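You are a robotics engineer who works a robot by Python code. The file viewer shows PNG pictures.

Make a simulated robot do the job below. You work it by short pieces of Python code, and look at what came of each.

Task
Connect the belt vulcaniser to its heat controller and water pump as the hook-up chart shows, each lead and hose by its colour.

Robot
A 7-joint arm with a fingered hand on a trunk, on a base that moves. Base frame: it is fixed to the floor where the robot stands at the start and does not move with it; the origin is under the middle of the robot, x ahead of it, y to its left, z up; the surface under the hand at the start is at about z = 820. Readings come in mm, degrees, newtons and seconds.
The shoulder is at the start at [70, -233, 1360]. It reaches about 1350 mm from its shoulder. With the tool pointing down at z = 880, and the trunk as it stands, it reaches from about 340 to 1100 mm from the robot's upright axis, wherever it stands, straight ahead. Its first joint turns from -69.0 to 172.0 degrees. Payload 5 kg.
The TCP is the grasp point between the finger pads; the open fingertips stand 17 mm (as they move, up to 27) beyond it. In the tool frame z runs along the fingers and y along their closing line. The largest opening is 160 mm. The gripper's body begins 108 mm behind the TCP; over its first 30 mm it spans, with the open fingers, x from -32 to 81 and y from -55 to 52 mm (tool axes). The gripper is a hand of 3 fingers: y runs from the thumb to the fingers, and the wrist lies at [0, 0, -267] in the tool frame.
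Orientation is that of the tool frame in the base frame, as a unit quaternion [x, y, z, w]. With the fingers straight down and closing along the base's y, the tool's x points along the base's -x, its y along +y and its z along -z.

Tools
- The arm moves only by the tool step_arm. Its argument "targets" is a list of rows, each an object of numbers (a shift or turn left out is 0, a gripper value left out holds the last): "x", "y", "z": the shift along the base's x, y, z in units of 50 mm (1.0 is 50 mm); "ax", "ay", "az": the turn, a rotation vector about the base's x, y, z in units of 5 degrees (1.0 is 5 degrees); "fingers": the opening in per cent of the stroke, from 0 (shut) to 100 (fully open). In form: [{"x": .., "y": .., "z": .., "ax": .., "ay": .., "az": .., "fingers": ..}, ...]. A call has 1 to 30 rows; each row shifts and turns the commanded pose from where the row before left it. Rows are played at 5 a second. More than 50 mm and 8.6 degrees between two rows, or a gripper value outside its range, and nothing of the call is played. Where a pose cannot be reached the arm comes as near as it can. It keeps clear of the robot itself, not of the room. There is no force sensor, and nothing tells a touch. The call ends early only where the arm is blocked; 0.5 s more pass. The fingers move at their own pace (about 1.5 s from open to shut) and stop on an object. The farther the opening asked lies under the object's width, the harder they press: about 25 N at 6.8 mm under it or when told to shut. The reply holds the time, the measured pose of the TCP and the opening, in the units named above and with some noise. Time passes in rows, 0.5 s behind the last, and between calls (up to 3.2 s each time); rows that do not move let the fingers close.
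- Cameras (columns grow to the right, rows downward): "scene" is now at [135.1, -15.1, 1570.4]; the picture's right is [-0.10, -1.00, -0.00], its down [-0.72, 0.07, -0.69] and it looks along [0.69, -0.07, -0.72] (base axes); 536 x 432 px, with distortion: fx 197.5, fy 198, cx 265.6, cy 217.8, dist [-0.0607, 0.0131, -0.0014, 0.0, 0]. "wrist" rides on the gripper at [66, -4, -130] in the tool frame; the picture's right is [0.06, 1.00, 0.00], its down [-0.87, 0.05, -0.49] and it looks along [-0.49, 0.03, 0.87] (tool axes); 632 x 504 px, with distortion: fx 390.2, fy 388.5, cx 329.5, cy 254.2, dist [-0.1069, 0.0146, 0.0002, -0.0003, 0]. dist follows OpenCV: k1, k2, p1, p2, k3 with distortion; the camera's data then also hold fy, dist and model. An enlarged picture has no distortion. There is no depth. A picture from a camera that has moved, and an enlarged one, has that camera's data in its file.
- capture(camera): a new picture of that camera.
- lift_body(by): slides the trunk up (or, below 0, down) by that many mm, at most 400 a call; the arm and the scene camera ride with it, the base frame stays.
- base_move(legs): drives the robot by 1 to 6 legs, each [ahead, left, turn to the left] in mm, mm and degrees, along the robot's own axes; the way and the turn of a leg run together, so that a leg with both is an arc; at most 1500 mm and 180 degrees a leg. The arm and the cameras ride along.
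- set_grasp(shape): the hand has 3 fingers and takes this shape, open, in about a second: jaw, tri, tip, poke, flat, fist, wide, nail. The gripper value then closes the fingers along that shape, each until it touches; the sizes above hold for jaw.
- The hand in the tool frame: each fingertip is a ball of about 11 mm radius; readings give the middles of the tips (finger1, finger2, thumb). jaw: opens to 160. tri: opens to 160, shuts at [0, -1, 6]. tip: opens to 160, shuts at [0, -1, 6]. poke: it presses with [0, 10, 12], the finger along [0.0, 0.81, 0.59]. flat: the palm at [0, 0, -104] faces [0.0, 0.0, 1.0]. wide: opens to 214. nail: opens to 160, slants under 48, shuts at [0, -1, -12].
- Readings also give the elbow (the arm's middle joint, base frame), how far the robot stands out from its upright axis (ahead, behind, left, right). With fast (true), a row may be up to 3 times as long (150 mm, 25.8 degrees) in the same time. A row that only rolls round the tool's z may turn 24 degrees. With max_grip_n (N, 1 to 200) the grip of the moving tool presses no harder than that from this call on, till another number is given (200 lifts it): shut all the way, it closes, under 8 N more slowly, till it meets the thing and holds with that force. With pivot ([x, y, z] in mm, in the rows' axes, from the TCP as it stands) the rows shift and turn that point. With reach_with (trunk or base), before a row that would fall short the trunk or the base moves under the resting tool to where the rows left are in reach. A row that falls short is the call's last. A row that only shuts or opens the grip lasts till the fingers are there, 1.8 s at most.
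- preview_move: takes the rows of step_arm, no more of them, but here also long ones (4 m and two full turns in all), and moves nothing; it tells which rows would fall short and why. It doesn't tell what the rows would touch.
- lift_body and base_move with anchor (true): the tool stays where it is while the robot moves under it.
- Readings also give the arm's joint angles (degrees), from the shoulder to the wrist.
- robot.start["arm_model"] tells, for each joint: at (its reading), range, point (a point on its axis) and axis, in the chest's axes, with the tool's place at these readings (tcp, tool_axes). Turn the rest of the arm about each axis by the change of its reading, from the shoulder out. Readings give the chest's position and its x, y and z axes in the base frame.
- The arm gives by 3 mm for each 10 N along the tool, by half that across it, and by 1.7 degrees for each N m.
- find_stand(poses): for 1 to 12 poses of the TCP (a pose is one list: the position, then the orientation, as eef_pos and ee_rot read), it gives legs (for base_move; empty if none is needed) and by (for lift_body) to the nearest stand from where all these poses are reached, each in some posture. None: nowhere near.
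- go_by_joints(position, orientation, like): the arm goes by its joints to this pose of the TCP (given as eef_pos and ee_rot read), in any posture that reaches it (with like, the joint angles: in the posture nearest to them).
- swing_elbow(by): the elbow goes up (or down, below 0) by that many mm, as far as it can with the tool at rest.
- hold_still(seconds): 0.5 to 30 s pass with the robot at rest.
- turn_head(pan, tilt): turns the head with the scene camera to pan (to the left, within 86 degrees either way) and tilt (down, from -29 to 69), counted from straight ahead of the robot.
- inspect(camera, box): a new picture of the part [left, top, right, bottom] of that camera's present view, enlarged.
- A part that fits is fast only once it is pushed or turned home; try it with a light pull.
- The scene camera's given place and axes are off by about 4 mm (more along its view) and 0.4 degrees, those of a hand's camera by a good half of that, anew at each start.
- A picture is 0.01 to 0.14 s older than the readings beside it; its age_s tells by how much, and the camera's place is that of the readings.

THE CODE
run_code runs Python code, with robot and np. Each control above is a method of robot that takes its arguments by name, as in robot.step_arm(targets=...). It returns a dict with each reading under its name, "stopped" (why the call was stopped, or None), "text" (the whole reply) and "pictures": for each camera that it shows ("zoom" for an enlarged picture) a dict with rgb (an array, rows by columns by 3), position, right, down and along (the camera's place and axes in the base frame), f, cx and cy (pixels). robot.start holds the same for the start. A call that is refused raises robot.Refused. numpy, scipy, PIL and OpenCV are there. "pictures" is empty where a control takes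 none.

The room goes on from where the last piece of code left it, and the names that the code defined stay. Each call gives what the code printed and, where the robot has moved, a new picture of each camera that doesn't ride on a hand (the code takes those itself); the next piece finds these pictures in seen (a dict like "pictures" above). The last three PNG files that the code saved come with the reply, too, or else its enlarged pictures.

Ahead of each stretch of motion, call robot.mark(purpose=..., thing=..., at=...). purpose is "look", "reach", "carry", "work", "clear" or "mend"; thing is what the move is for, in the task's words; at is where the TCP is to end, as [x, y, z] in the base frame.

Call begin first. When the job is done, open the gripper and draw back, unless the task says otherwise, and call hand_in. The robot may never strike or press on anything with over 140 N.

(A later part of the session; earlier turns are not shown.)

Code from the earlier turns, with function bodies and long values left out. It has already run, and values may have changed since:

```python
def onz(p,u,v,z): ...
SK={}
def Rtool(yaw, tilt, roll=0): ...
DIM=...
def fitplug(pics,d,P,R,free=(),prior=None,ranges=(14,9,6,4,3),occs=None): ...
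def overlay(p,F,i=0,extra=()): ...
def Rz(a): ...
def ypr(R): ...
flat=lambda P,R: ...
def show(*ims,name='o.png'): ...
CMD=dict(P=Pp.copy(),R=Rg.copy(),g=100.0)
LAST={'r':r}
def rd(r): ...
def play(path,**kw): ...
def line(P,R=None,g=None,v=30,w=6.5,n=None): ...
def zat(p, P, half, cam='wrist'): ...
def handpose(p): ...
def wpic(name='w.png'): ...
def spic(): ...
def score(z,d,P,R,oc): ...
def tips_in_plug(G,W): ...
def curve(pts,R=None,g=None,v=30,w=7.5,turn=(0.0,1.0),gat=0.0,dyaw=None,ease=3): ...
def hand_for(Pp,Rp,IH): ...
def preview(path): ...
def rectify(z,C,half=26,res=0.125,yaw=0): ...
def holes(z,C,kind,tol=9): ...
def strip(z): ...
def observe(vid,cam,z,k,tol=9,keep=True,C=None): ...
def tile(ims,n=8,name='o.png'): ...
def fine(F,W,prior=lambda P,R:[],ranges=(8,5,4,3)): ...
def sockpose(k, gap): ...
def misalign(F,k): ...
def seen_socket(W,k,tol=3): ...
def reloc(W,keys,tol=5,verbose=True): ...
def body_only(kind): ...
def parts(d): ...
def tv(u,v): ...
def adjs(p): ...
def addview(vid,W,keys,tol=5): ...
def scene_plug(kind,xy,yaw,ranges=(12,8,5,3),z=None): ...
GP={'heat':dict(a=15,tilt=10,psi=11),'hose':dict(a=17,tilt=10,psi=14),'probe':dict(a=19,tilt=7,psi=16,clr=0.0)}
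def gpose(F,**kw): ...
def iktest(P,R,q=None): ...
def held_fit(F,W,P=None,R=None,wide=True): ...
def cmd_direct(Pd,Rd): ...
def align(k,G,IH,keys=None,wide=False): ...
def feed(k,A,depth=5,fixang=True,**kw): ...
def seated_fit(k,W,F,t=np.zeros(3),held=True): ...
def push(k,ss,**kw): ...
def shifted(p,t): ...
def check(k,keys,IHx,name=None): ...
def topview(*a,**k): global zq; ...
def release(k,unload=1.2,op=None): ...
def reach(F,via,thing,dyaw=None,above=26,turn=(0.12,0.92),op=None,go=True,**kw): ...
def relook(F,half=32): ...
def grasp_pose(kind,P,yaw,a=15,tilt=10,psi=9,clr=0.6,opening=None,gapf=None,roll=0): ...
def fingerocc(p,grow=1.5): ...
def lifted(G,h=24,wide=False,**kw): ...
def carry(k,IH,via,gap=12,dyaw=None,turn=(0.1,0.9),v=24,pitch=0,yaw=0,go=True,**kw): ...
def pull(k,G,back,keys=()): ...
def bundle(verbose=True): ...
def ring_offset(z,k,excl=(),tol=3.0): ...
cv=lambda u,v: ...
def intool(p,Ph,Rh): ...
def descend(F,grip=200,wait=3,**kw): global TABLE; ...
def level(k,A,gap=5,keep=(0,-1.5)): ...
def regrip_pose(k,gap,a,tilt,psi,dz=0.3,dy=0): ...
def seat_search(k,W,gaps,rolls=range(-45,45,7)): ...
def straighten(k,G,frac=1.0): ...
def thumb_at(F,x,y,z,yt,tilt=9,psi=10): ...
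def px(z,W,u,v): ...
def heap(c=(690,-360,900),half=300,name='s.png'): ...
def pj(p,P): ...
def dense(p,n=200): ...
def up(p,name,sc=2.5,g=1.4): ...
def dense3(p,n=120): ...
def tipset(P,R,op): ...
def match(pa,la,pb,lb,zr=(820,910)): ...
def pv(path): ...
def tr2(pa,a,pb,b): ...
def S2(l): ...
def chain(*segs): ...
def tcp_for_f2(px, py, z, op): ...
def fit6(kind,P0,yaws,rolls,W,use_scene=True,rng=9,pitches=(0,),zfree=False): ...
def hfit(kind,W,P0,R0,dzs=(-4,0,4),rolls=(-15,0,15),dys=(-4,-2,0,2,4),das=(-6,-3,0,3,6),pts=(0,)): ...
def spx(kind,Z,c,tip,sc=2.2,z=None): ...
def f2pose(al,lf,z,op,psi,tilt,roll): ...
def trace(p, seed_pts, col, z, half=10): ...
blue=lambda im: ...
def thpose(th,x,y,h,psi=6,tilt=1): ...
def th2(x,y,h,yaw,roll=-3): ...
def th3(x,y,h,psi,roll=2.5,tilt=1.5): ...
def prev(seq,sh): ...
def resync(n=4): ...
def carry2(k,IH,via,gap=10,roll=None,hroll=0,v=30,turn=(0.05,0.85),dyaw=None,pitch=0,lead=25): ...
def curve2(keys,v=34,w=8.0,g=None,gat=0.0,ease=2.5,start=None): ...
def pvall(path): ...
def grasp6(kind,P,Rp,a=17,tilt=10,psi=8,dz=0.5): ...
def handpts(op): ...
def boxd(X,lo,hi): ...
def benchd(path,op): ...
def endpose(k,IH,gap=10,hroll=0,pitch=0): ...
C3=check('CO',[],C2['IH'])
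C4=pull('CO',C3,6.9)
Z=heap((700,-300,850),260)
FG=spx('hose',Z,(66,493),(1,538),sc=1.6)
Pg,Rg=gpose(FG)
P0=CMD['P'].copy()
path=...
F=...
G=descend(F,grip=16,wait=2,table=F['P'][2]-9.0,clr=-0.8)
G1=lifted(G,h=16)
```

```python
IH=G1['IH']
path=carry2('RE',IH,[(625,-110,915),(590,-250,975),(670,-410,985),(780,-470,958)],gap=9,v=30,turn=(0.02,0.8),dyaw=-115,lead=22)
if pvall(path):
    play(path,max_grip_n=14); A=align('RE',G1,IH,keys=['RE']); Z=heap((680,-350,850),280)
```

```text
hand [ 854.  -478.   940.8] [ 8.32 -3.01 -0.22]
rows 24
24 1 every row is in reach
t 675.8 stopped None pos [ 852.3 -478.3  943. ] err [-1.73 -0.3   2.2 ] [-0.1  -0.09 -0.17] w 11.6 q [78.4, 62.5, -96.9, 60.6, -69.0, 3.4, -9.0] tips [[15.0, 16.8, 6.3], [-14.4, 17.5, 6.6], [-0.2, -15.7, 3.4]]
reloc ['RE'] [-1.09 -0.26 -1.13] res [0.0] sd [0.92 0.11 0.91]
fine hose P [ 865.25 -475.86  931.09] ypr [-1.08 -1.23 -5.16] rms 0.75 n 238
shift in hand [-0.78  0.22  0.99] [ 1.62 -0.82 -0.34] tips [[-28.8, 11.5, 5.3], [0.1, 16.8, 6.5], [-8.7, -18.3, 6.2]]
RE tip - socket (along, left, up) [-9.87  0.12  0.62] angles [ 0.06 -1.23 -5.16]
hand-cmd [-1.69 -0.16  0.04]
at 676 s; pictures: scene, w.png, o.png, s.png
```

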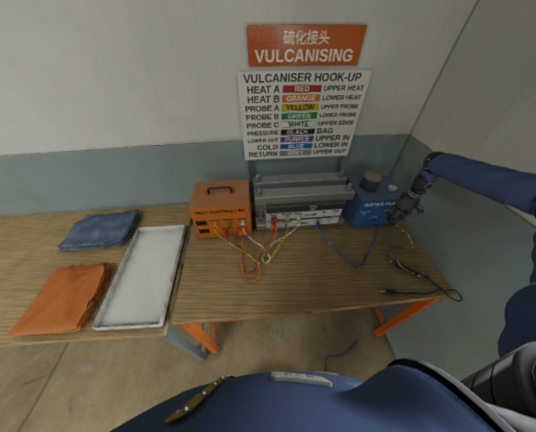

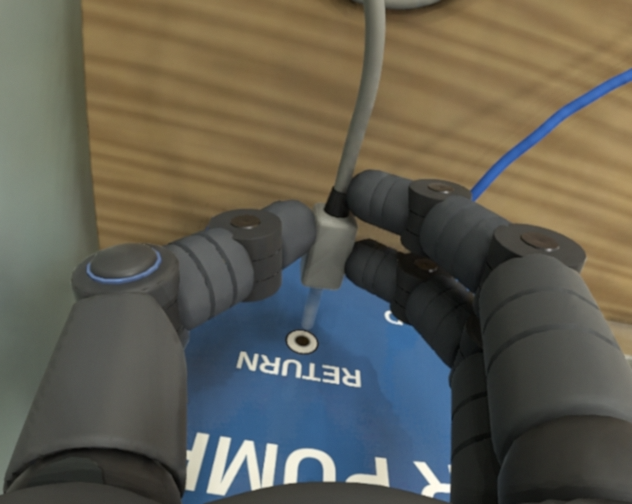

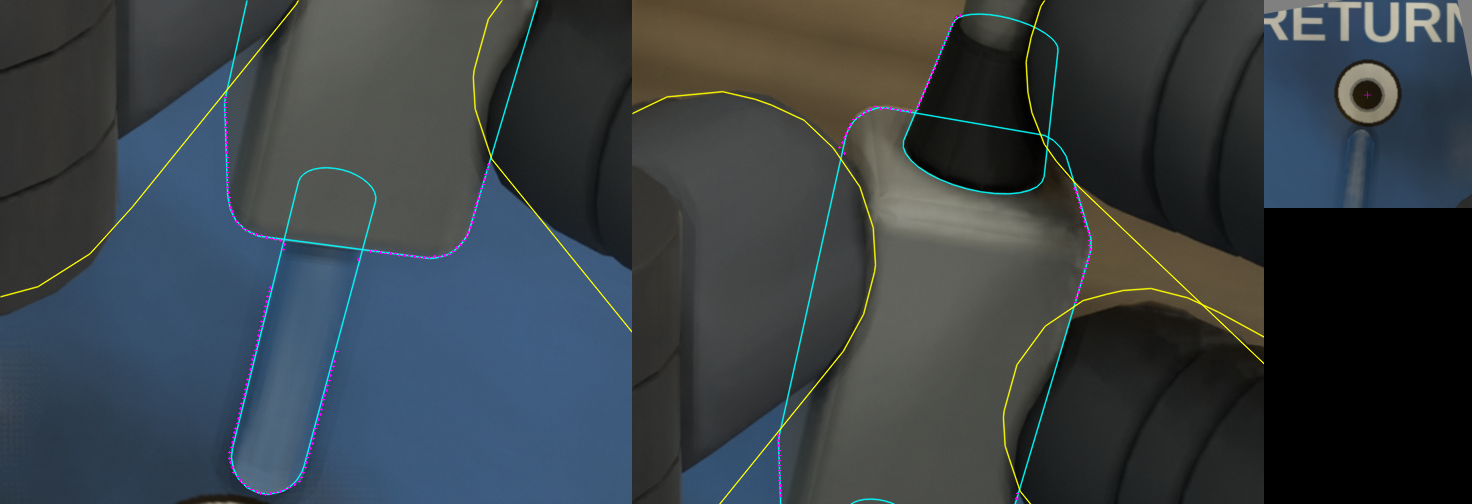

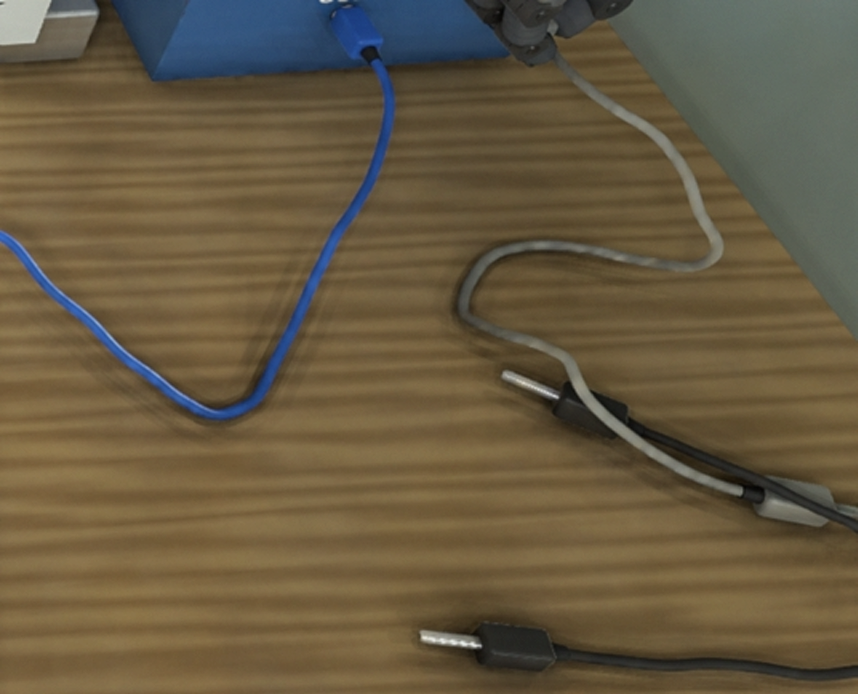

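```python
robot.mark(purpose='work',thing='press the grey plug into RETURN',at=(CMD['P']+[40,0,0]).tolist())
feed('RE',A,depth=14,max_grip_n=14)
C=check('RE',[],A['IH'],name='w.png'); print(C['gap'])
```

```text
correction [-0.   -0.12 -0.62] [ 0. -0. -0.]
t 677.7 stopped None pos [ 877.4 -478.8  940.8] err [-0.5  -0.21  0.62] [ 0.02 -0.19 -0.17] w 11.6 q [79.2, 59.3, -98.7, 55.5, -68.5, 5.5, -10.5] tips [[15.0, 16.8, 6.3], [-14.6, 17.3, 7.1], [-0.3, -14.8, 3.7]]
RE face of plug - socket [-16.18   0.16  -0.36] angles [ 0.52 -0.37 -4.29] rms 0.63 n 180
ring [0.   2.64] score 0.38 120 t [ 0.    0.31 -0.51] -> [-1.42  0.13 -1.48]
RE face of plug - socket [-17.75  -0.09  -1.05] angles [ 0.53 -0.45 -4.16] rms 0.8 n 178
hand - cmd [-2.43 -0.44 -1.12] tips [[-27.7, 11.9, 3.8], [1.5, 16.8, 4.8], [-8.0, -17.2, 5.1]]
17.754282667753937
at 678 s; pictures: scene, w.png, o.png
```

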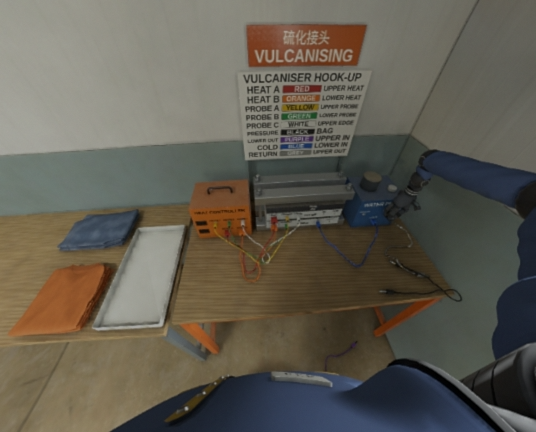

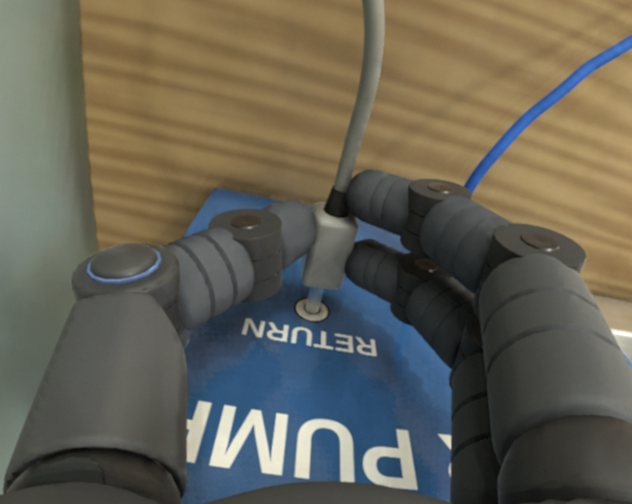

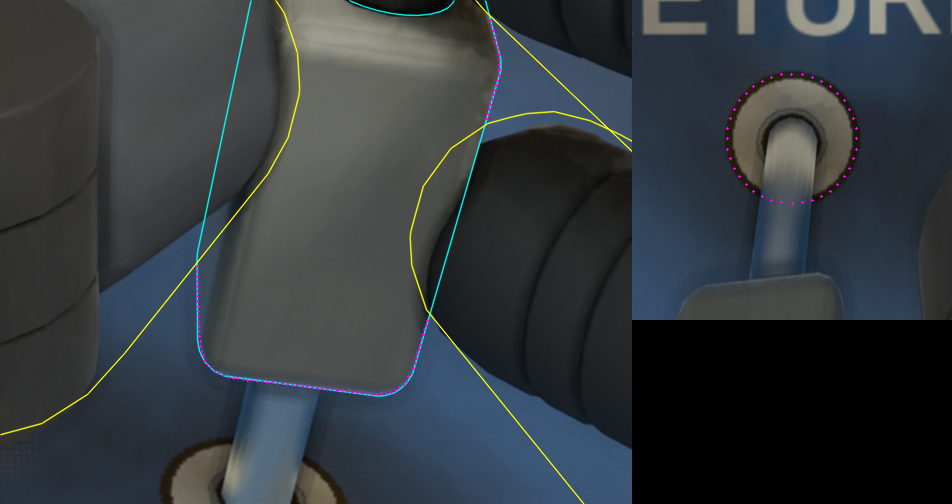

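```python
push('RE',(3,7,11,14.5,17.5,20,21.7,22.8),max_grip_n=30)
C2=check('RE',[],C['IH'],name='w.png'); print(C2['gap'])
```

```text
t 679.6 stopped None pos [ 895.  -480.5  940.3] err [-5.69 -1.46  0.12] [ 0.01  0.03 -0.17] w 11.5 q [79.3, 56.2, -99.0, 50.1, -69.1, 6.8, -12.4] tips [[14.6, 16.3, 6.5], [-14.6, 17.3, 7.1], [-0.4, -13.9, 4.1]]
RE face of plug - socket [ 2.04  0.7  -0.12] angles [ 0.7  -0.27 -8.93] rms 0.66 n 152
ring [0.4  2.72] score 0.27 11 t [ 0.    0.13 -0.96] -> [ 0.    0.07 -0.48]
RE face of plug - socket [2.1  0.64 0.24] angles [ 0.73 -0.1  -9.01] rms 0.64 n 152
hand - cmd [-4.99 -0.25  0.62] tips [[-26.8, 10.7, 4.7], [1.9, 15.8, 6.4], [-7.7, -17.1, 3.6]]
-2.099141477810203
at 680 s; pictures: scene, w.png, o.png
```

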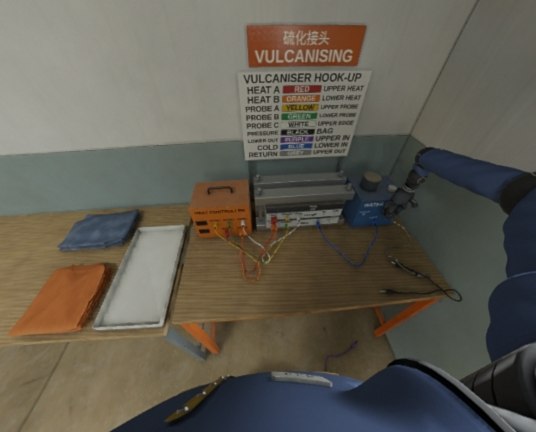

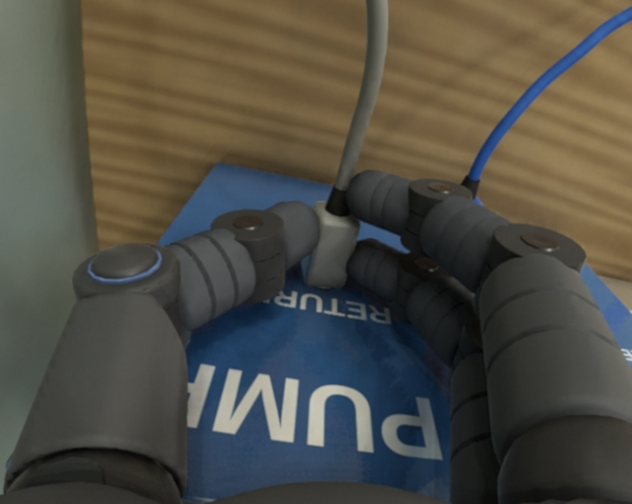

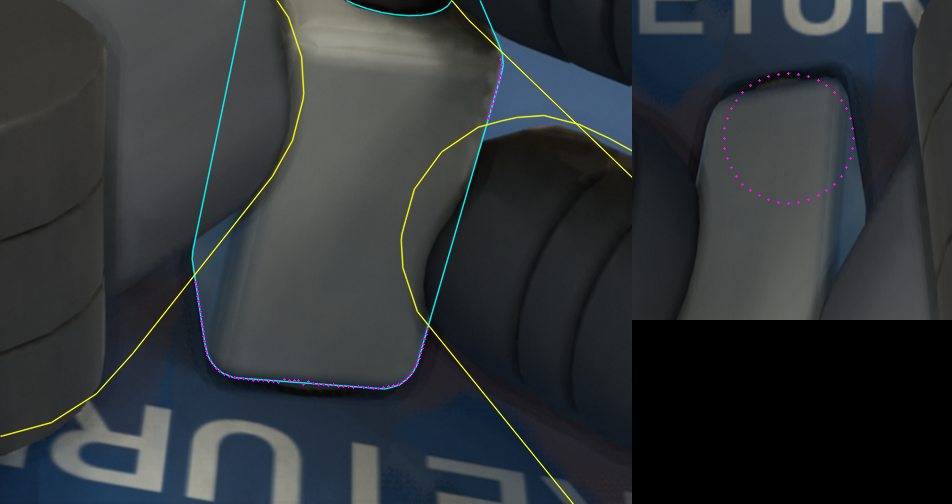

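```python
C3=pull('RE',C2,6.0); print(C3['gap']); Z=heap((620,-480,830),170)
```

```text
t 680.2 stopped None pos [ 894.6 -480.   940.3] err [-0.1  -1.08  0.12] [ 0.04 -0.42 -0.28] w 11.5 q [79.3, 56.8, -98.8, 51.3, -68.8, 6.3, -11.9] tips [[14.6, 16.3, 6.5], [-14.6, 17.3, 7.1], [-0.4, -13.9, 4.1]]
RE face of plug - socket [ 2.34  0.14 -0.68] angles [ 0.43  0.01 -8.75] rms 0.65 n 154
ring [-0.4   2.56] score 0.26 10 t [-0.    0.61  0.09] -> [0.   0.31 0.04]
RE face of plug - socket [ 2.36 -0.16 -0.73] angles [ 0.41 -0.1  -8.71] rms 0.68 n 157
hand - cmd [ 1.03 -0.69 -0.6 ] tips [[-27.1, 10.9, 4.3], [1.6, 16.1, 6.1], [-7.9, -16.9, 3.5]]
-2.356750498408266
at 680 s; pictures: scene, o.png, s.png
```

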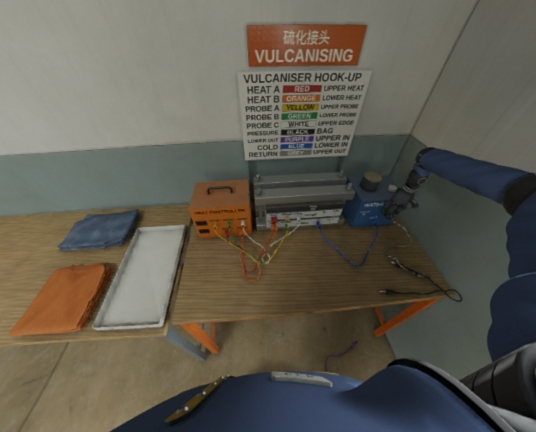

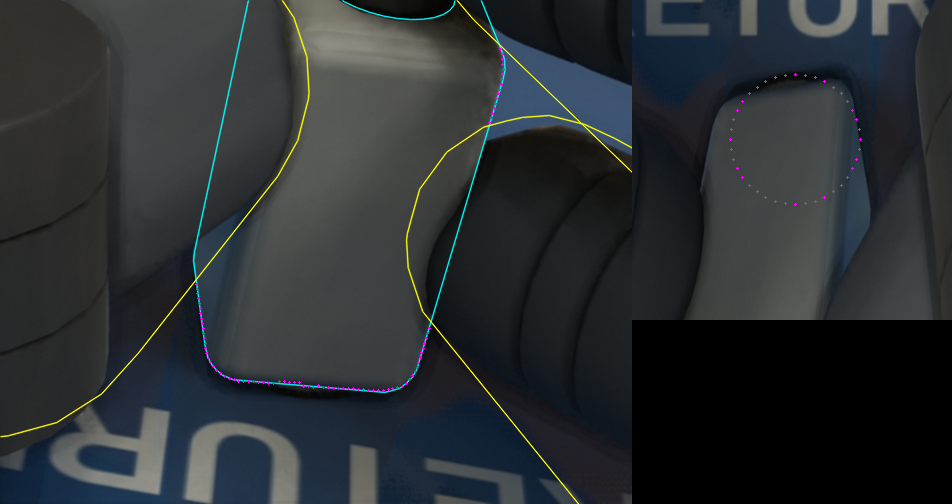

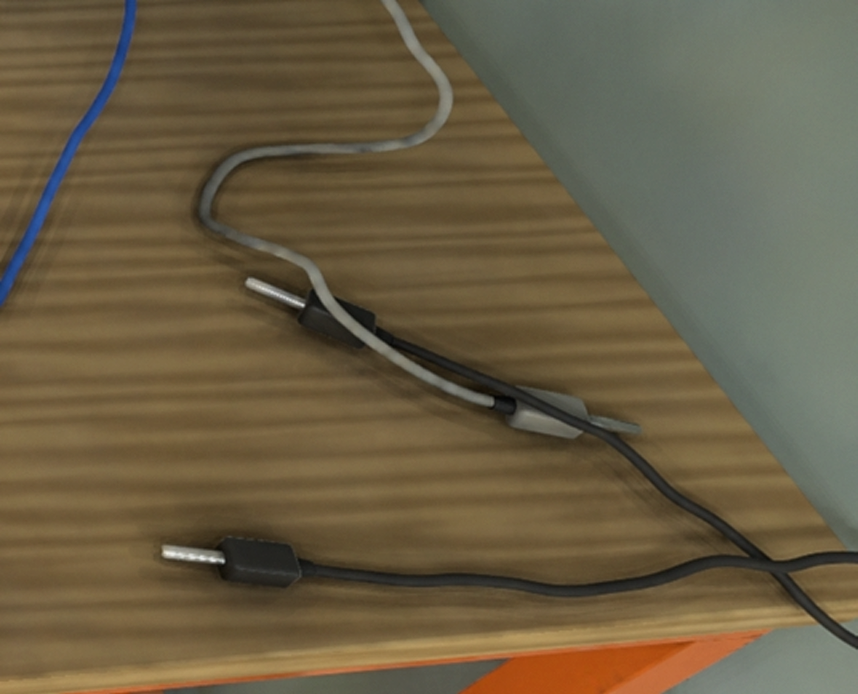

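```python
P0=CMD['P'].copy(); Rf=Rtool(166,5)
keys=[(P0+[-5,0,26],CMD['R']),(P0+[-60,10,70],Rtool(12,5)),((640,-340,1000),Rtool(50,5)),((420,-230,930),Rtool(90,8)),((280,-170,720),Rtool(128,6)),((205,-125,450),Rtool(155,5)),((186,-102,285),Rf)]
path=curve2(keys,v=42,w=8.3); print(benchd(path,30)); pvall(path)
q=None
for P_,R_,_ in path[::4]+[path[-1]]: q=np.degrees(iktest(P_,R_,q))
```

```text
[119, 145, 171, 176, 175, 173, 171, 169, 166, 162, 155, 146, 135, 122, 106, 91, 82, 87, 81, 85, 103, 121, 132, 142, 150, 161, 178, 192, 200, 206, 217, 233, 247, 254]
34 2 every row is in reach
ik [  84.   57. -109.   53.  -65.   12.   -0.] 0.0 elbow [ 478. -385. 1455.]
ik [  90.   73. -107.   81.  -67.    4.   -6.] 0.0 elbow [ 338. -463. 1492.]
ik [ 79.  84. -96. 105. -69.  -3. -20.] 0.0 elbow [ 235. -490. 1482.]
ik [ 20.  94. -49. 122. -58.  -6. -38.] 0.0 elbow [ 162. -498. 1521.]
ik [  6.  95. -55. 130. -43. -16. -65.] 0.0 elbow [ 161. -497. 1526.]
ik [  2.  84. -65. 123. -35. -28. -95.] 0.0 elbow [ 161. -490. 1409.]
ik [   6.   71.  -80.  109.  -24.  -33. -120.] 0.0 elbow [ 171. -454. 1285.]
ik [  14.   56. -100.   90.  -12.  -29. -135.] 0.0 elbow [ 221. -381. 1167.]
ik [  15.   39. -110.   64.   -7.  -19. -139.] 0.0 elbow [ 248. -264. 1057.]
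ik [  15.   38. -111.   61.   -7.  -18. -139.] 0.0 elbow [ 248. -252. 1048.]
at 680 s; pictures: scene
```

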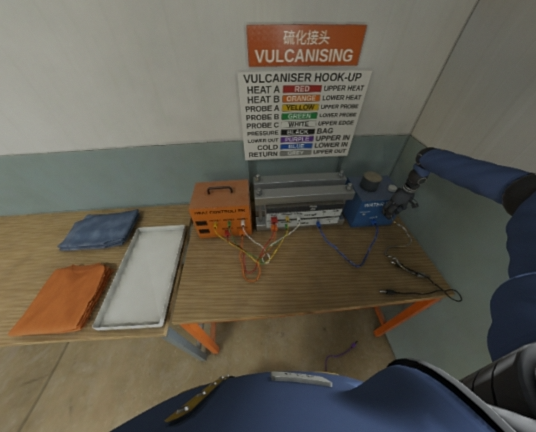

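```python
release('RE',unload=0.8,op=30)
path=curve2([(CMD['P']+[-5,0,26],CMD['R'])]+keys[1:],v=42,w=8.3)
play(path[:4]); robot.mark(purpose='mend',thing='purple hose that fell to the floor',at=[186,-102,18]); play(path[4:])
print(LAST['r']['elbow'],LAST['r']['chest position']); W=wpic()
```

```text
t 681.3 stopped None pos [ 893.8 -480.6  942. ] err [-1.7  -1.66  1.82] [-0.07 -0.43 -0.17] w 32.6 q [79.3, 57.0, -98.7, 51.5, -68.7, 6.3, -11.9] tips [[15.3, 26.3, 5.9], [-14.0, 26.3, 5.8], [-0.4, -28.4, 5.0]]
t 683.3 stopped None pos [ 812.9 -464.7 1011.1] err [-1.69 -2.74  1.07] [ 0.05 -0.31 -0.42] w 31.9 q [84.5, 70.4, -97.7, 74.0, -71.6, 2.4, -11.8] tips [[15.3, 26.3, 5.9], [-14.0, 26.3, 5.8], [-0.4, -28.4, 5.0]]
t 690.4 stopped None pos [ 188.8 -104.   286.6] err [ 2.8 -2.   1.6] [ 0.49  0.6  -0.16] w 31.9 q [20.6, 36.4, -122.8, 61.8, -4.1, -17.1, -138.7] tips [[15.3, 26.3, 5.9], [-14.0, 26.3, 5.8], [-0.4, -28.4, 5.0]]
[285.4, -236.2, 1053.2] [71.6, 296.0, 1499.2]
at 690 s; pictures: scene, w.png
```

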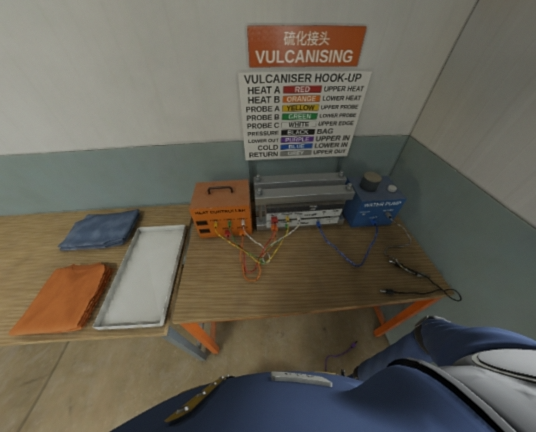

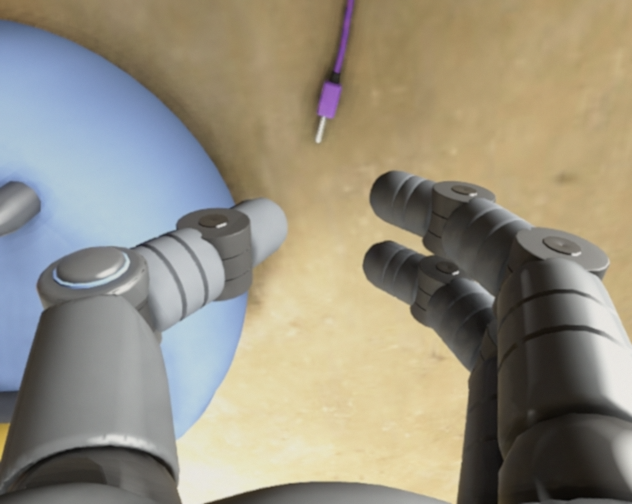

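```python
P0=np.ravel(onz(W,329,99,9)); tp=np.ravel(onz(W,319,141,9)); yw=np.degrees(np.arctan2(*(tp-P0)[1::-1])); print(P0,yw)
z=zat(W,P0,40); G=fitplug([z],DIM['hose'],P0,Rz(yw),prior=lambda P_,R_:np.r_[flat(P_,R_),(P_[2]-9)*.3],ranges=(10,6,4,3)); print(G['P'],ypr(G['R']),G['rms'])
FP=dict(G,kind='hose'); show(overlay(z,G))
print('base rim',[np.ravel(onz(W,u,v,60)).round(0) for u,v in ((215,170),(245,290))])
TABLE=0.0; GP['hose']=dict(a=15,tilt=5,psi=8,clr=0.8); Pg,Rg=gpose(FP); TABLE=819.8; print(Pg,ypr(Rg@Rtool(0,0).T))
r=robot.lift_body(by=-205); LAST['r']=r; print(r['text']); CMD['P']=CMD['P']+[0,0,-205]; print(rd(r)[0]-CMD['P'])
```

```text
[176.01 -97.85   9.  ] 155.637932658751
[174.27 -97.69   1.81] [154.12   0.13   0.77] 0.8199074595298952
base rim [array([142.,  21.,  60.]), array([-10.,  39.,  60.])]
[ 184.33 -101.72   18.48] [162.12  -5.     0.  ]
time_s: 693.4
eef_pos: [186.3, -103.7, 82.1]
ee_rot: [0.991, -0.123, -0.049, -0.009]
grip_width: 31.9
shape: tip
fingertips: [[15.3, 26.3, 5.9], [-14.0, 26.3, 5.8], [-0.4, -28.4, 5.0]]
joint angles: [20.7, 36.4, -123.0, 62.0, -4.1, -17.2, -138.6]
elbow: [284.3, -239.8, 847.7]
trunk travel left (down, up): [-685.0, 255.0]
robot x, y, heading: [67.6, 297.8, -0.2]
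stands out: [304.0, 280.0, 280.0, 641.0]
chest position: [71.0, 296.4, 1294.4]
chest axes: [[1.0, -0.0023, -0.0016], [0.0023, 1.0, 0.0045], [0.0016, -0.0045, 1.0]]
head pan, tilt: [-5.7, 46.3]
[ 0.3 -1.7  2.1]
at 693 s; pictures: scene, o.png
```

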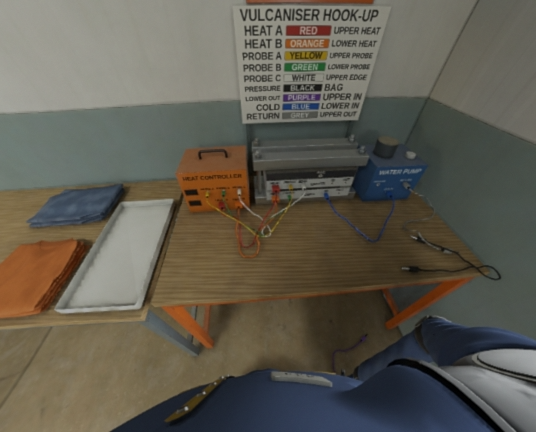

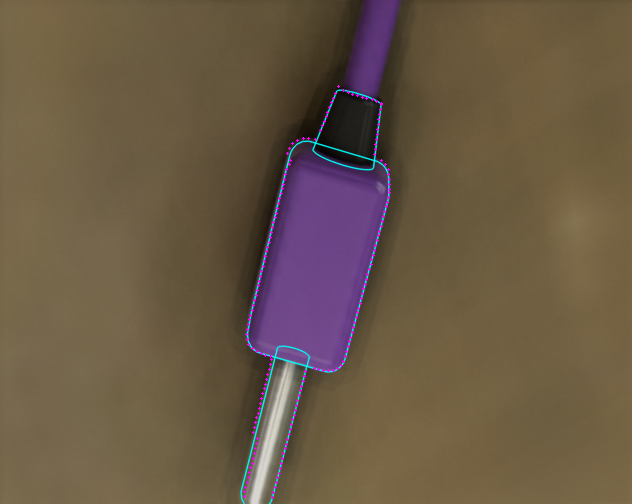

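```python
path=line(Pg+[0,1.5,27],Rg,n=3)
if pv(path):
    play(path); W=wpic(); z=zat(W,FP['P']*[1,1,0]+[0,0,9],42); oc=fingerocc(z,1.0); best=None
    for dx in (-3,0,3):
        for dy in (-3,0,3):
            P_=np.r_[FP['P'][:2]+[dx,dy],9]; s_=score(z,DIM['hose'],P_,FP['R'],oc)
            if best is None or s_>best[0]: best=(s_,P_)
    G=fitplug([z],DIM['hose'],best[1],FP['R'],prior=lambda P_,R_:np.r_[flat(P_,R_)*.5],ranges=(14,8,5,4,3),occs=[oc]); G.update(kind='hose',z=z)
    F=fine(G,W,prior=lambda P_,R_:np.r_[flat(P_,R_)*2]); F['W']=W; show(F['im']); print(handpose(W)[0]-CMD['P'],tips_in_plug(F,W).round(1).tolist())
```

```text
every row is in reach
t 694.4 stopped None pos [ 184.3 -100.5   47.8] err [-0.03 -0.28  2.32] [0.24 0.65 0.03] w 31.9 q [17.5, 32.6, -120.9, 53.3, -4.0, -13.1, -135.5] tips [[15.3, 26.3, 5.9], [-14.0, 26.3, 5.8], [-0.4, -28.4, 5.0]]
fine hose P [175.91 -97.92   8.92] ypr [154.15   0.    -0.15] rms 0.61 n 397
[0.7  0.91 0.71] [[-26.9, 21.2, 29.9], [1.9, 25.2, 33.0], [-4.0, -30.8, 32.3]]
at 694 s; pictures: scene, w.png, o.png
```

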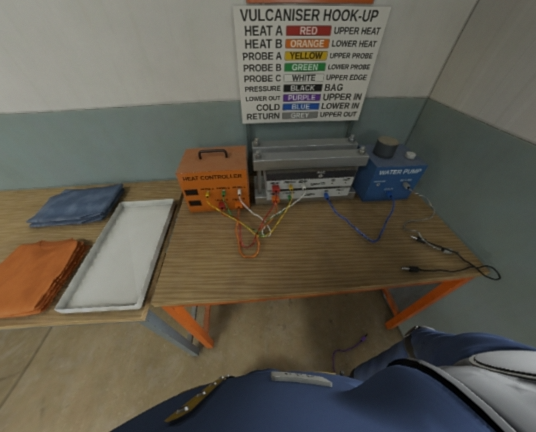

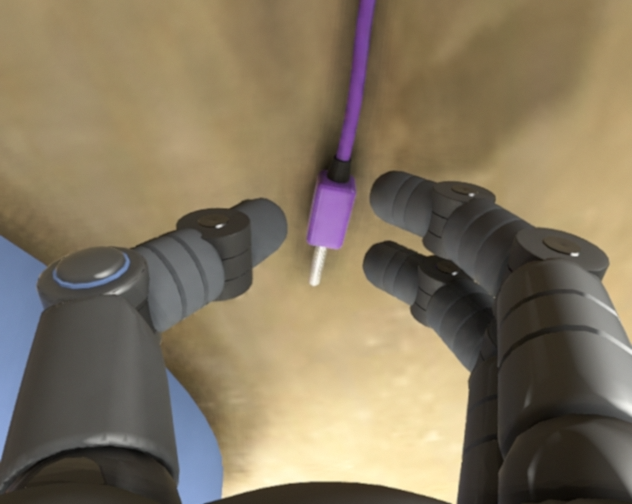

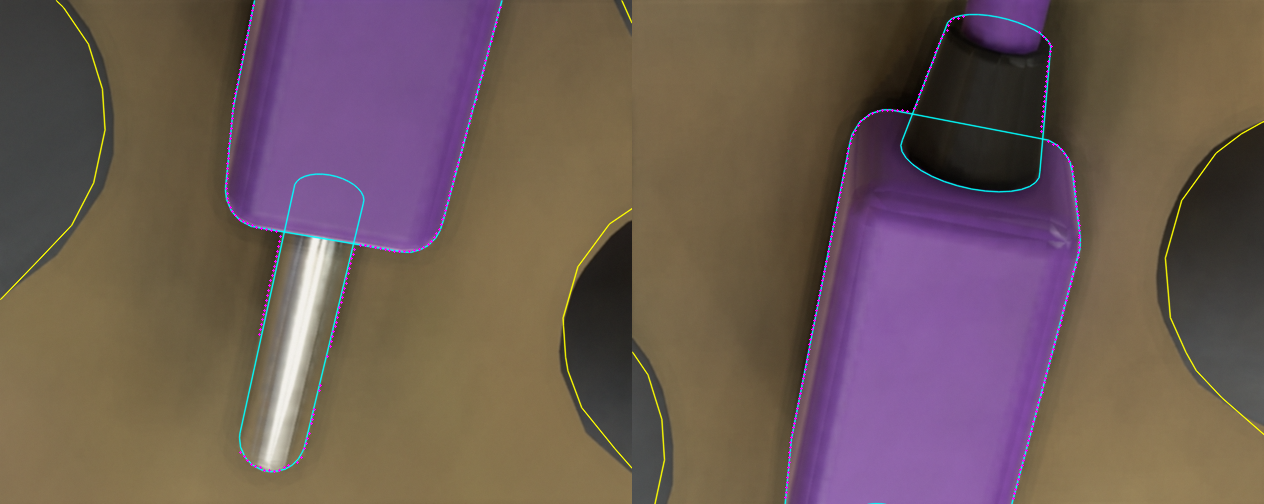

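```python
G=descend(F,grip=14,wait=2,table=F['P'][2]-9.0,clr=-0.3)
robot.mark(purpose='carry',thing='purple hose plug to LOWER OUT',at=(SK['LO']-[60,0,0]).tolist())
G1=lifted(G,h=16)
```

```text
descend by [  0.94  -2.62 -28.89] to [ 185.27 -102.85   16.6 ]
t 697.4 stopped None pos [ 184.6 -106.3   18.9] err [-0.67 -3.45  2.3 ] [-0.33  0.74 -0.22] w 15.5 q [15.3, 28.9, -120.5, 45.0, -3.9, -9.3, -135.0] tips [[15.2, 20.0, 5.0], [-14.4, 18.4, 6.6], [-0.2, -14.8, 4.0]]
held [ 175.69 -102.41    8.11] [148.11  -0.19  -2.27] rms 0.6 score 7.1 tips [[-29.2, 12.2, 4.0], [-0.0, 17.7, 5.3], [-6.1, -18.0, 4.9]]
fine hose P [ 175.67 -102.44    8.1 ] ypr [148.08  -0.22  -2.  ] rms 0.71 n 240
tips [[-29.2, 12.2, 3.9], [-0.0, 17.7, 5.3], [-6.1, -18.0, 5.0]] hand-cmd [ 0.97 -1.88  1.18]
t 699.2 stopped None pos [ 186.3 -103.1   33.4] err [ 1.03 -0.25  0.8 ] [0.13 0.66 0.01] w 14.6 q [16.6, 30.9, -120.7, 49.5, -3.8, -11.2, -135.4] tips [[14.6, 18.8, 4.9], [-14.4, 18.4, 6.6], [-0.4, -16.4, 4.3]]
fine hose P [174.26 -97.45  21.9 ] ypr [149.37  -0.43  -4.39] rms 0.75 n 236
shift in hand [-0.71 -0.47  1.48] [ 1.79  0.44 -1.3 ] tips [[-29.0, 11.7, 5.9], [-0.6, 17.6, 7.3], [-6.8, -19.4, 5.4]]
at 699 s; pictures: scene, w.png, o.png
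```

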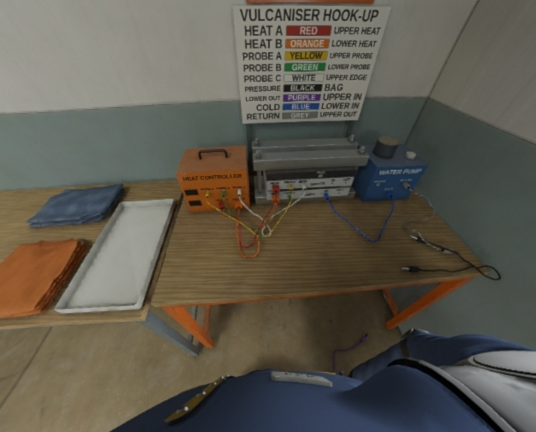

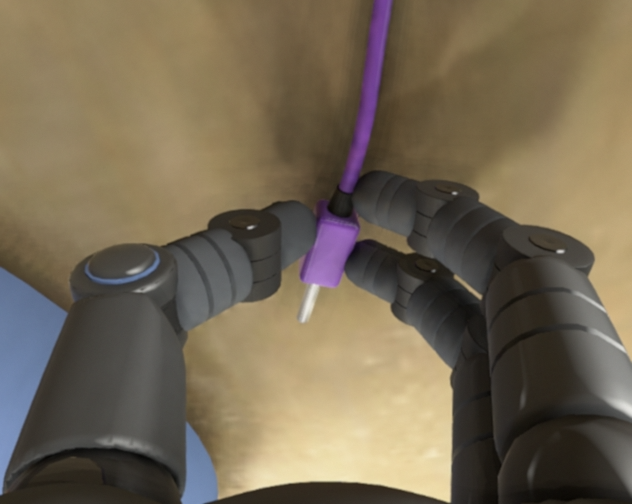

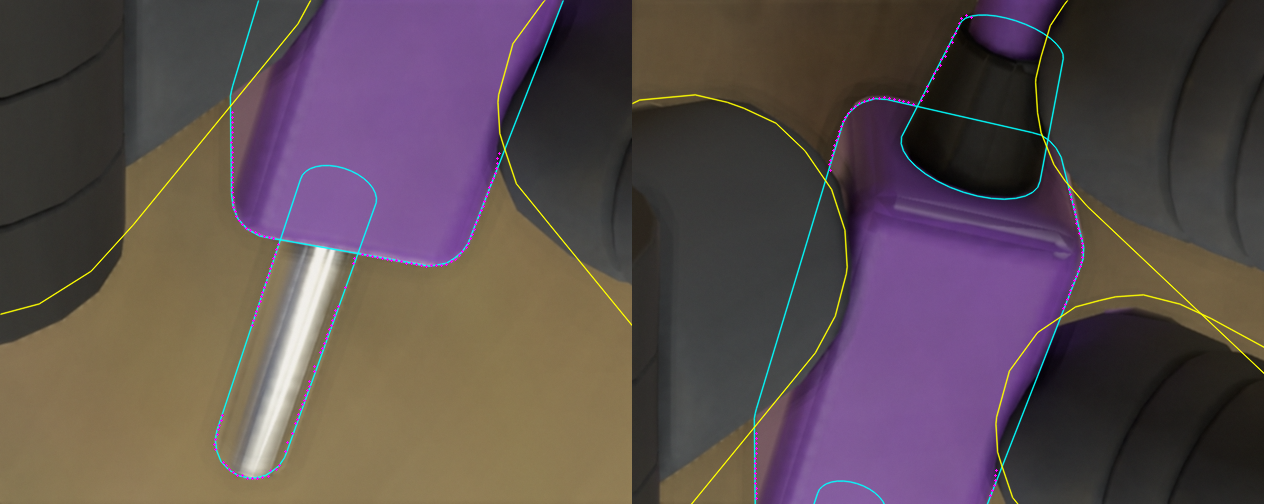

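```python
IH=G1['IH']; Pe,Re=endpose('LO',IH,gap=9)
keys=[((190,-110,150),Rtool(158,22)),((225,-130,450),Rtool(135,35)),((280,-160,750),Rtool(95,35)),((385,-170,965),Rtool(50,32)),((600,-160,995),Rtool(24,24)),(Pe+[-90,0,35],Rtool(14,10)),(Pe+[-22,0,5],Re),(Pe,Re)]
path=curve2(keys,v=42,w=8.3,ease=3); print(benchd(path,14)); ok=pvall(path)
q=None
for P_,R_,_ in path[::4]+[path[-1]]: q=np.degrees(iktest(P_,R_,q))
```

```text
hand [ 860.6 -149.5  901.8] [11.56 -5.17 -0.03]
[433, 407, 369, 331, 293, 255, 219, 183, 150, 120, 95, 82, 88, 96, 108, 125, 127, 123, 115, 109, 114, 131, 136, 144, 145, 142, 146, 147, 151, 153, 149, 138, 122, 106, 91, 76, 69, 67]
38 2 would fall short: row 13, 14 (row 13: joint 4 at its end (1 is at the shoulder); short by 70.0 mm and 14.0 degrees; another posture of the arm reaches the last pose; with reach_with the robot looks for a place from which the rows are in reach)
ik [  13.   33. -109.   50.   -8.  -11. -135.] 0.0 elbow [ 236. -209.  818.]
ik [  19.   48. -101.   72.  -31.   -6. -130.] 0.0 elbow [ 265. -322.  913.]
ik [  16.   63.  -86.   92.  -43.   -3. -119.] 0.0 elbow [ 220. -416. 1024.]
ik [   9.   79.  -73.  109.  -44.    5. -103.] 0.0 elbow [ 173. -475. 1158.]
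ik [  3.  99. -68. 124. -27.  13. -81.] 0.0 elbow [ 149. -491. 1350.]
ik [ 25. 117. -82. 137. -19.  17. -56.] 0.0 elbow [  50. -447. 1503.]
ik [ 13. 133. -68. 144.  -0.  13. -19.] 7.7 elbow [  71. -366. 1648.]
ik [ 23. 112. -37. 141. -41.  -2.  21.] 0.0 elbow [  93. -461. 1482.]
ik [ 110.   75. -113.  122.  -71.   -4.   38.] 0.0 elbow [ 313. -463. 1349.]
ik [ 106.   56. -119.   98.  -69.    4.   39.] 0.0 elbow [ 470. -378. 1377.]
ik [ 106.   55. -119.   97.  -68.    4.   38.] 0.0 elbow [ 477. -373. 1376.]
at 699 s; pictures: scene
```

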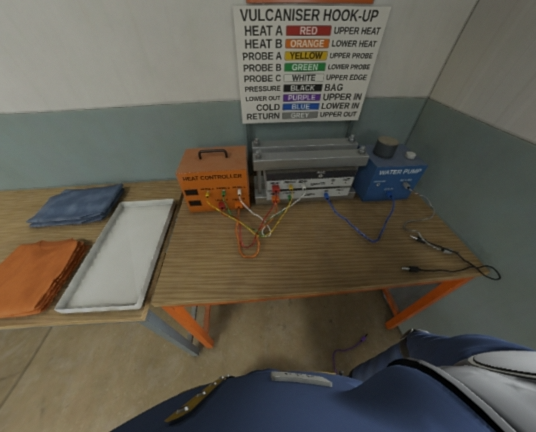

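```python
keys=[((192,-115,150),Rtool(158,22)),((230,-165,450),Rtool(135,35)),((300,-240,740),Rtool(98,35)),((400,-275,935),Rtool(62,30)),((610,-220,975),Rtool(30,22)),(Pe+[-90,-8,32],Rtool(15,10)),(Pe+[-22,0,5],Re),(Pe,Re)]
path=curve2(keys,v=42,w=8.3,ease=3); print(benchd(path,14)); ok=pvall(path)
q=None
for P_,R_,_ in path[::4]+[path[-1]]: q=np.degrees(iktest(P_,R_,q)); print((P_-R_[:,2]*267).round(0))
```

```text
[433, 408, 370, 332, 294, 257, 221, 186, 153, 122, 96, 77, 77, 83, 88, 104, 107, 105, 96, 87, 81, 92, 103, 108, 110, 115, 121, 126, 131, 133, 131, 124, 114, 102, 89, 76, 69, 67]
38 2 every row is in reach
ik [  13.   33. -109.   50.   -8.  -11. -135.] 0.0 elbow [ 236. -209.  818.]
[ 214. -113.  308.]
ik [  18.   48.  -99.   71.  -32.   -6. -131.] 0.0 elbow [ 261. -322.  912.]
[ 291. -165.  430.]
ik [  17.   63.  -87.   90.  -43.   -2. -121.] 0.0 elbow [ 222. -417. 1027.]
[ 321. -229.  577.]
ik [  12.   79.  -75.  104.  -46.    9. -108.] 0.0 elbow [ 178. -475. 1160.]
[ 334. -298.  725.]
ik [  2.  97. -65. 116. -32.  20. -88.] 0.0 elbow [ 152. -492. 1339.]
[ 324. -366.  879.]
ik [ 25. 114. -79. 124. -27.  27. -66.] 0.0 elbow [  64. -460. 1476.]
[ 317. -402. 1036.]
ik [ 57. 120. -81. 131. -43.  22. -35.] 0.0 elbow [ -71. -433. 1443.]
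[ 347. -387. 1174.]
ik [ 32. 109. -47. 132. -46.   6.   5.] 0.0 elbow [  76. -471. 1444.]
[ 483. -297. 1218.]
ik [ 108.   76. -111.  120.  -72.   -3.   32.] 0.0 elbow [ 301. -468. 1338.]
[ 658. -197. 1211.]
ik [ 106.   56. -119.   98.  -69.    4.   39.] 0.0 elbow [ 470. -378. 1377.]
[ 827. -154. 1170.]
ik [ 106.   55. -119.   97.  -68.    4.   38.] 0.0 elbow [ 477. -373. 1376.]
[ 837. -154. 1168.]
at 699 s; pictures: scene
```

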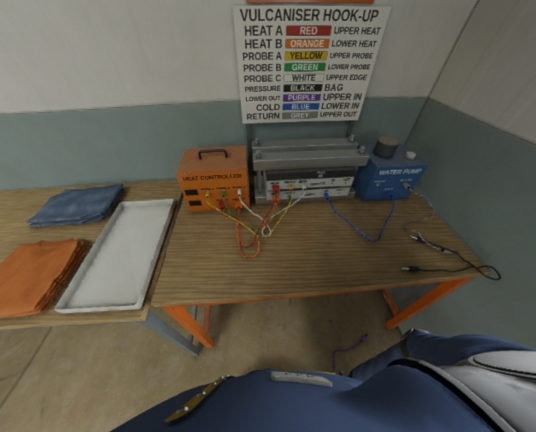

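```python
keys2=keys[:3]+[((410,-255,935),Rtool(52,24)),((615,-165,978),Rtool(14,20)),(Pe+[-90,0,32],Rtool(12,10))]+keys[6:]
path2=curve2(keys2,v=42,w=8.3,ease=3); print(min(benchd(path2,14)))
if pvall(path2): path=path2; print('left way')
play(path,max_grip_n=12)
A=align('LO',G1,IH,keys=['LO','UO','UI'],wide=True); Z=heap((600,-230,820),280)
```

```text
67
38 2 every row is in reach
left way
t 708.7 stopped None pos [ 862.4 -146.7  902.1] err [1.82 2.76 0.34] [ 0.   -0.36  0.04] w 12.0 q [94.7, 57.2, -100.1, 96.7, -78.7, -1.3, 27.7] tips [[14.6, 12.9, 3.9], [-15.0, 17.9, 6.8], [0.0, -14.0, 3.2]]
bad hole LO 0 80 2.0
reloc ['LO', 'UO', 'UI'] [-1.46  0.09  0.04] res [0.06, 0.06] sd [0.2  0.06 0.11]
held [ 874.38 -144.44  894.41] [ -7.27 -28.24  -7.6 ] rms 0.84 score 7.7 tips [[-24.2, 1.3, 16.4], [-0.9, 17.2, 5.8], [-3.5, -18.2, 5.1]]
fine hose P [ 872.14 -144.74  897.24] ypr [ -8.13 -30.89  -1.74] rms 0.56 n 225
shift in hand [ 1.15 -0.12 -5.99] [  6.37 -30.1    5.62] tips [[-23.1, 3.2, 13.8], [-0.5, 18.3, 0.7], [-2.5, -16.9, 3.4]]
LO tip - socket (along, left, up) [-17.11  -2.99  31.31] angles [ -7.01 -30.89  -1.74]
hand-cmd [0.49 2.42 0.76]
at 709 s; pictures: scene, w.png, o.png, s.png
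```

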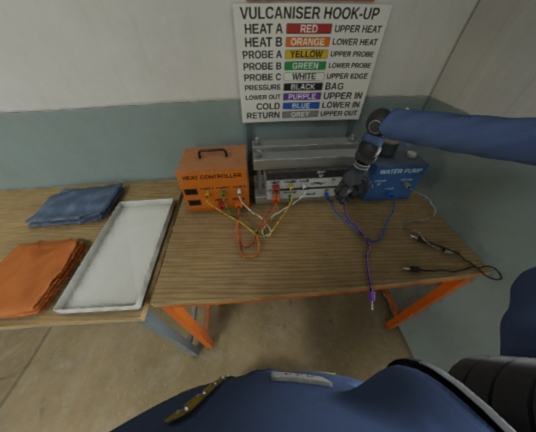

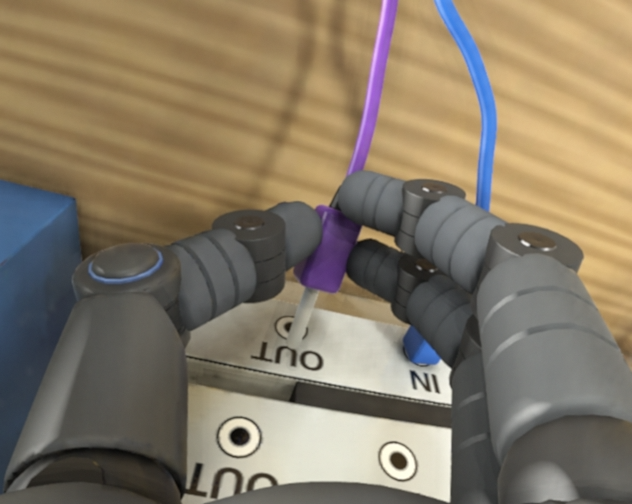

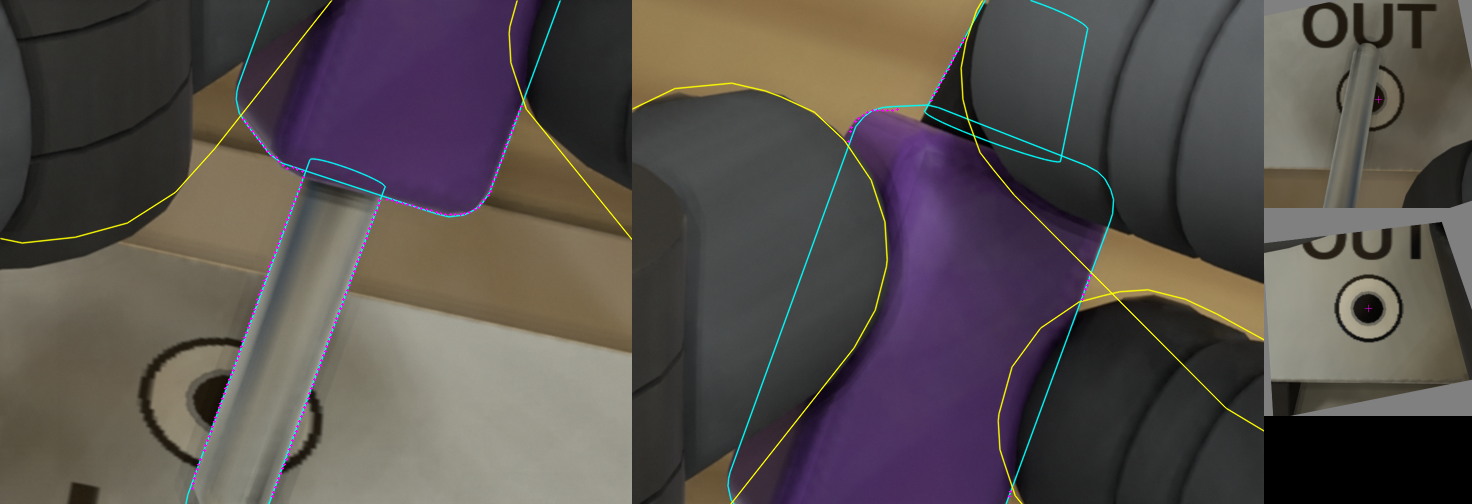

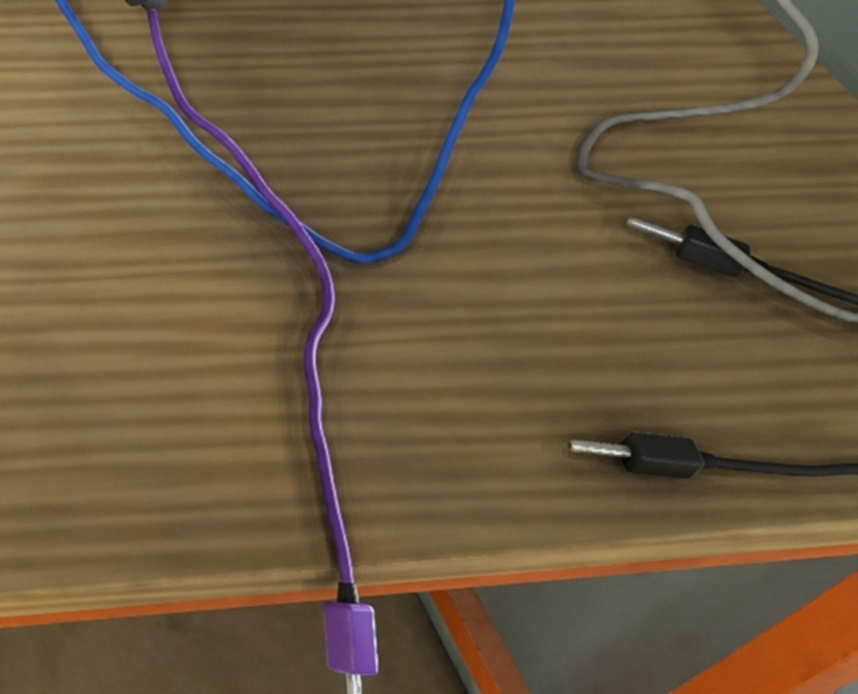

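```python
R1=Rtool(14,5); P1=np.array([857,-208,842.5])
path=curve([(857,-180,890),P1],R1,v=16,ease=2)+[(P1,R1,30/1.6)]
if pv(path):
    robot.mark(purpose='mend',thing='purple hose plug that turned in the grip',at=P1.tolist()); play(path,max_grip_n=12)
    W=wpic(); Ph,Rh=handpose(W); P0=np.r_[(Ph+Rh@IH[0])[:2],829]
    F=fit6('hose',P0,[-14,-8,-2,4,10],[0],W,use_scene=False,rng=6); F=fine(F,W); F['W']=W; print(tips_in_plug(F,W).round(1).tolist(),Ph-CMD['P']); Z=heap((600,-230,820),280)
```

```text
every row is in reach
t 711.9 stopped None pos [ 857.2 -208.8  843.1] err [ 0.2 -0.8  0.6] [ 0.23 -0.28 -0.08] w 30.9 q [97.9, 59.3, -112.8, 93.2, -68.7, 1.0, 19.7] tips [[15.2, 27.0, 6.6], [-14.8, 25.9, 6.6], [-0.2, -27.2, 4.9]]
fit6 [ 860.31 -201.81  828.93] [ 1.71  1.8  -0.07] rms 0.57 score 9.1
fine hose P [ 860.31 -201.78  828.92] ypr [ 1.77  1.81 -0.01] rms 0.68 n 450
[[-23.4, 17.6, 4.6], [5.9, 22.8, 8.4], [2.6, -32.2, 8.5]] [ 0.03  0.36 -0.3 ]
at 712 s; pictures: scene, w.png, o.png, s.png
```

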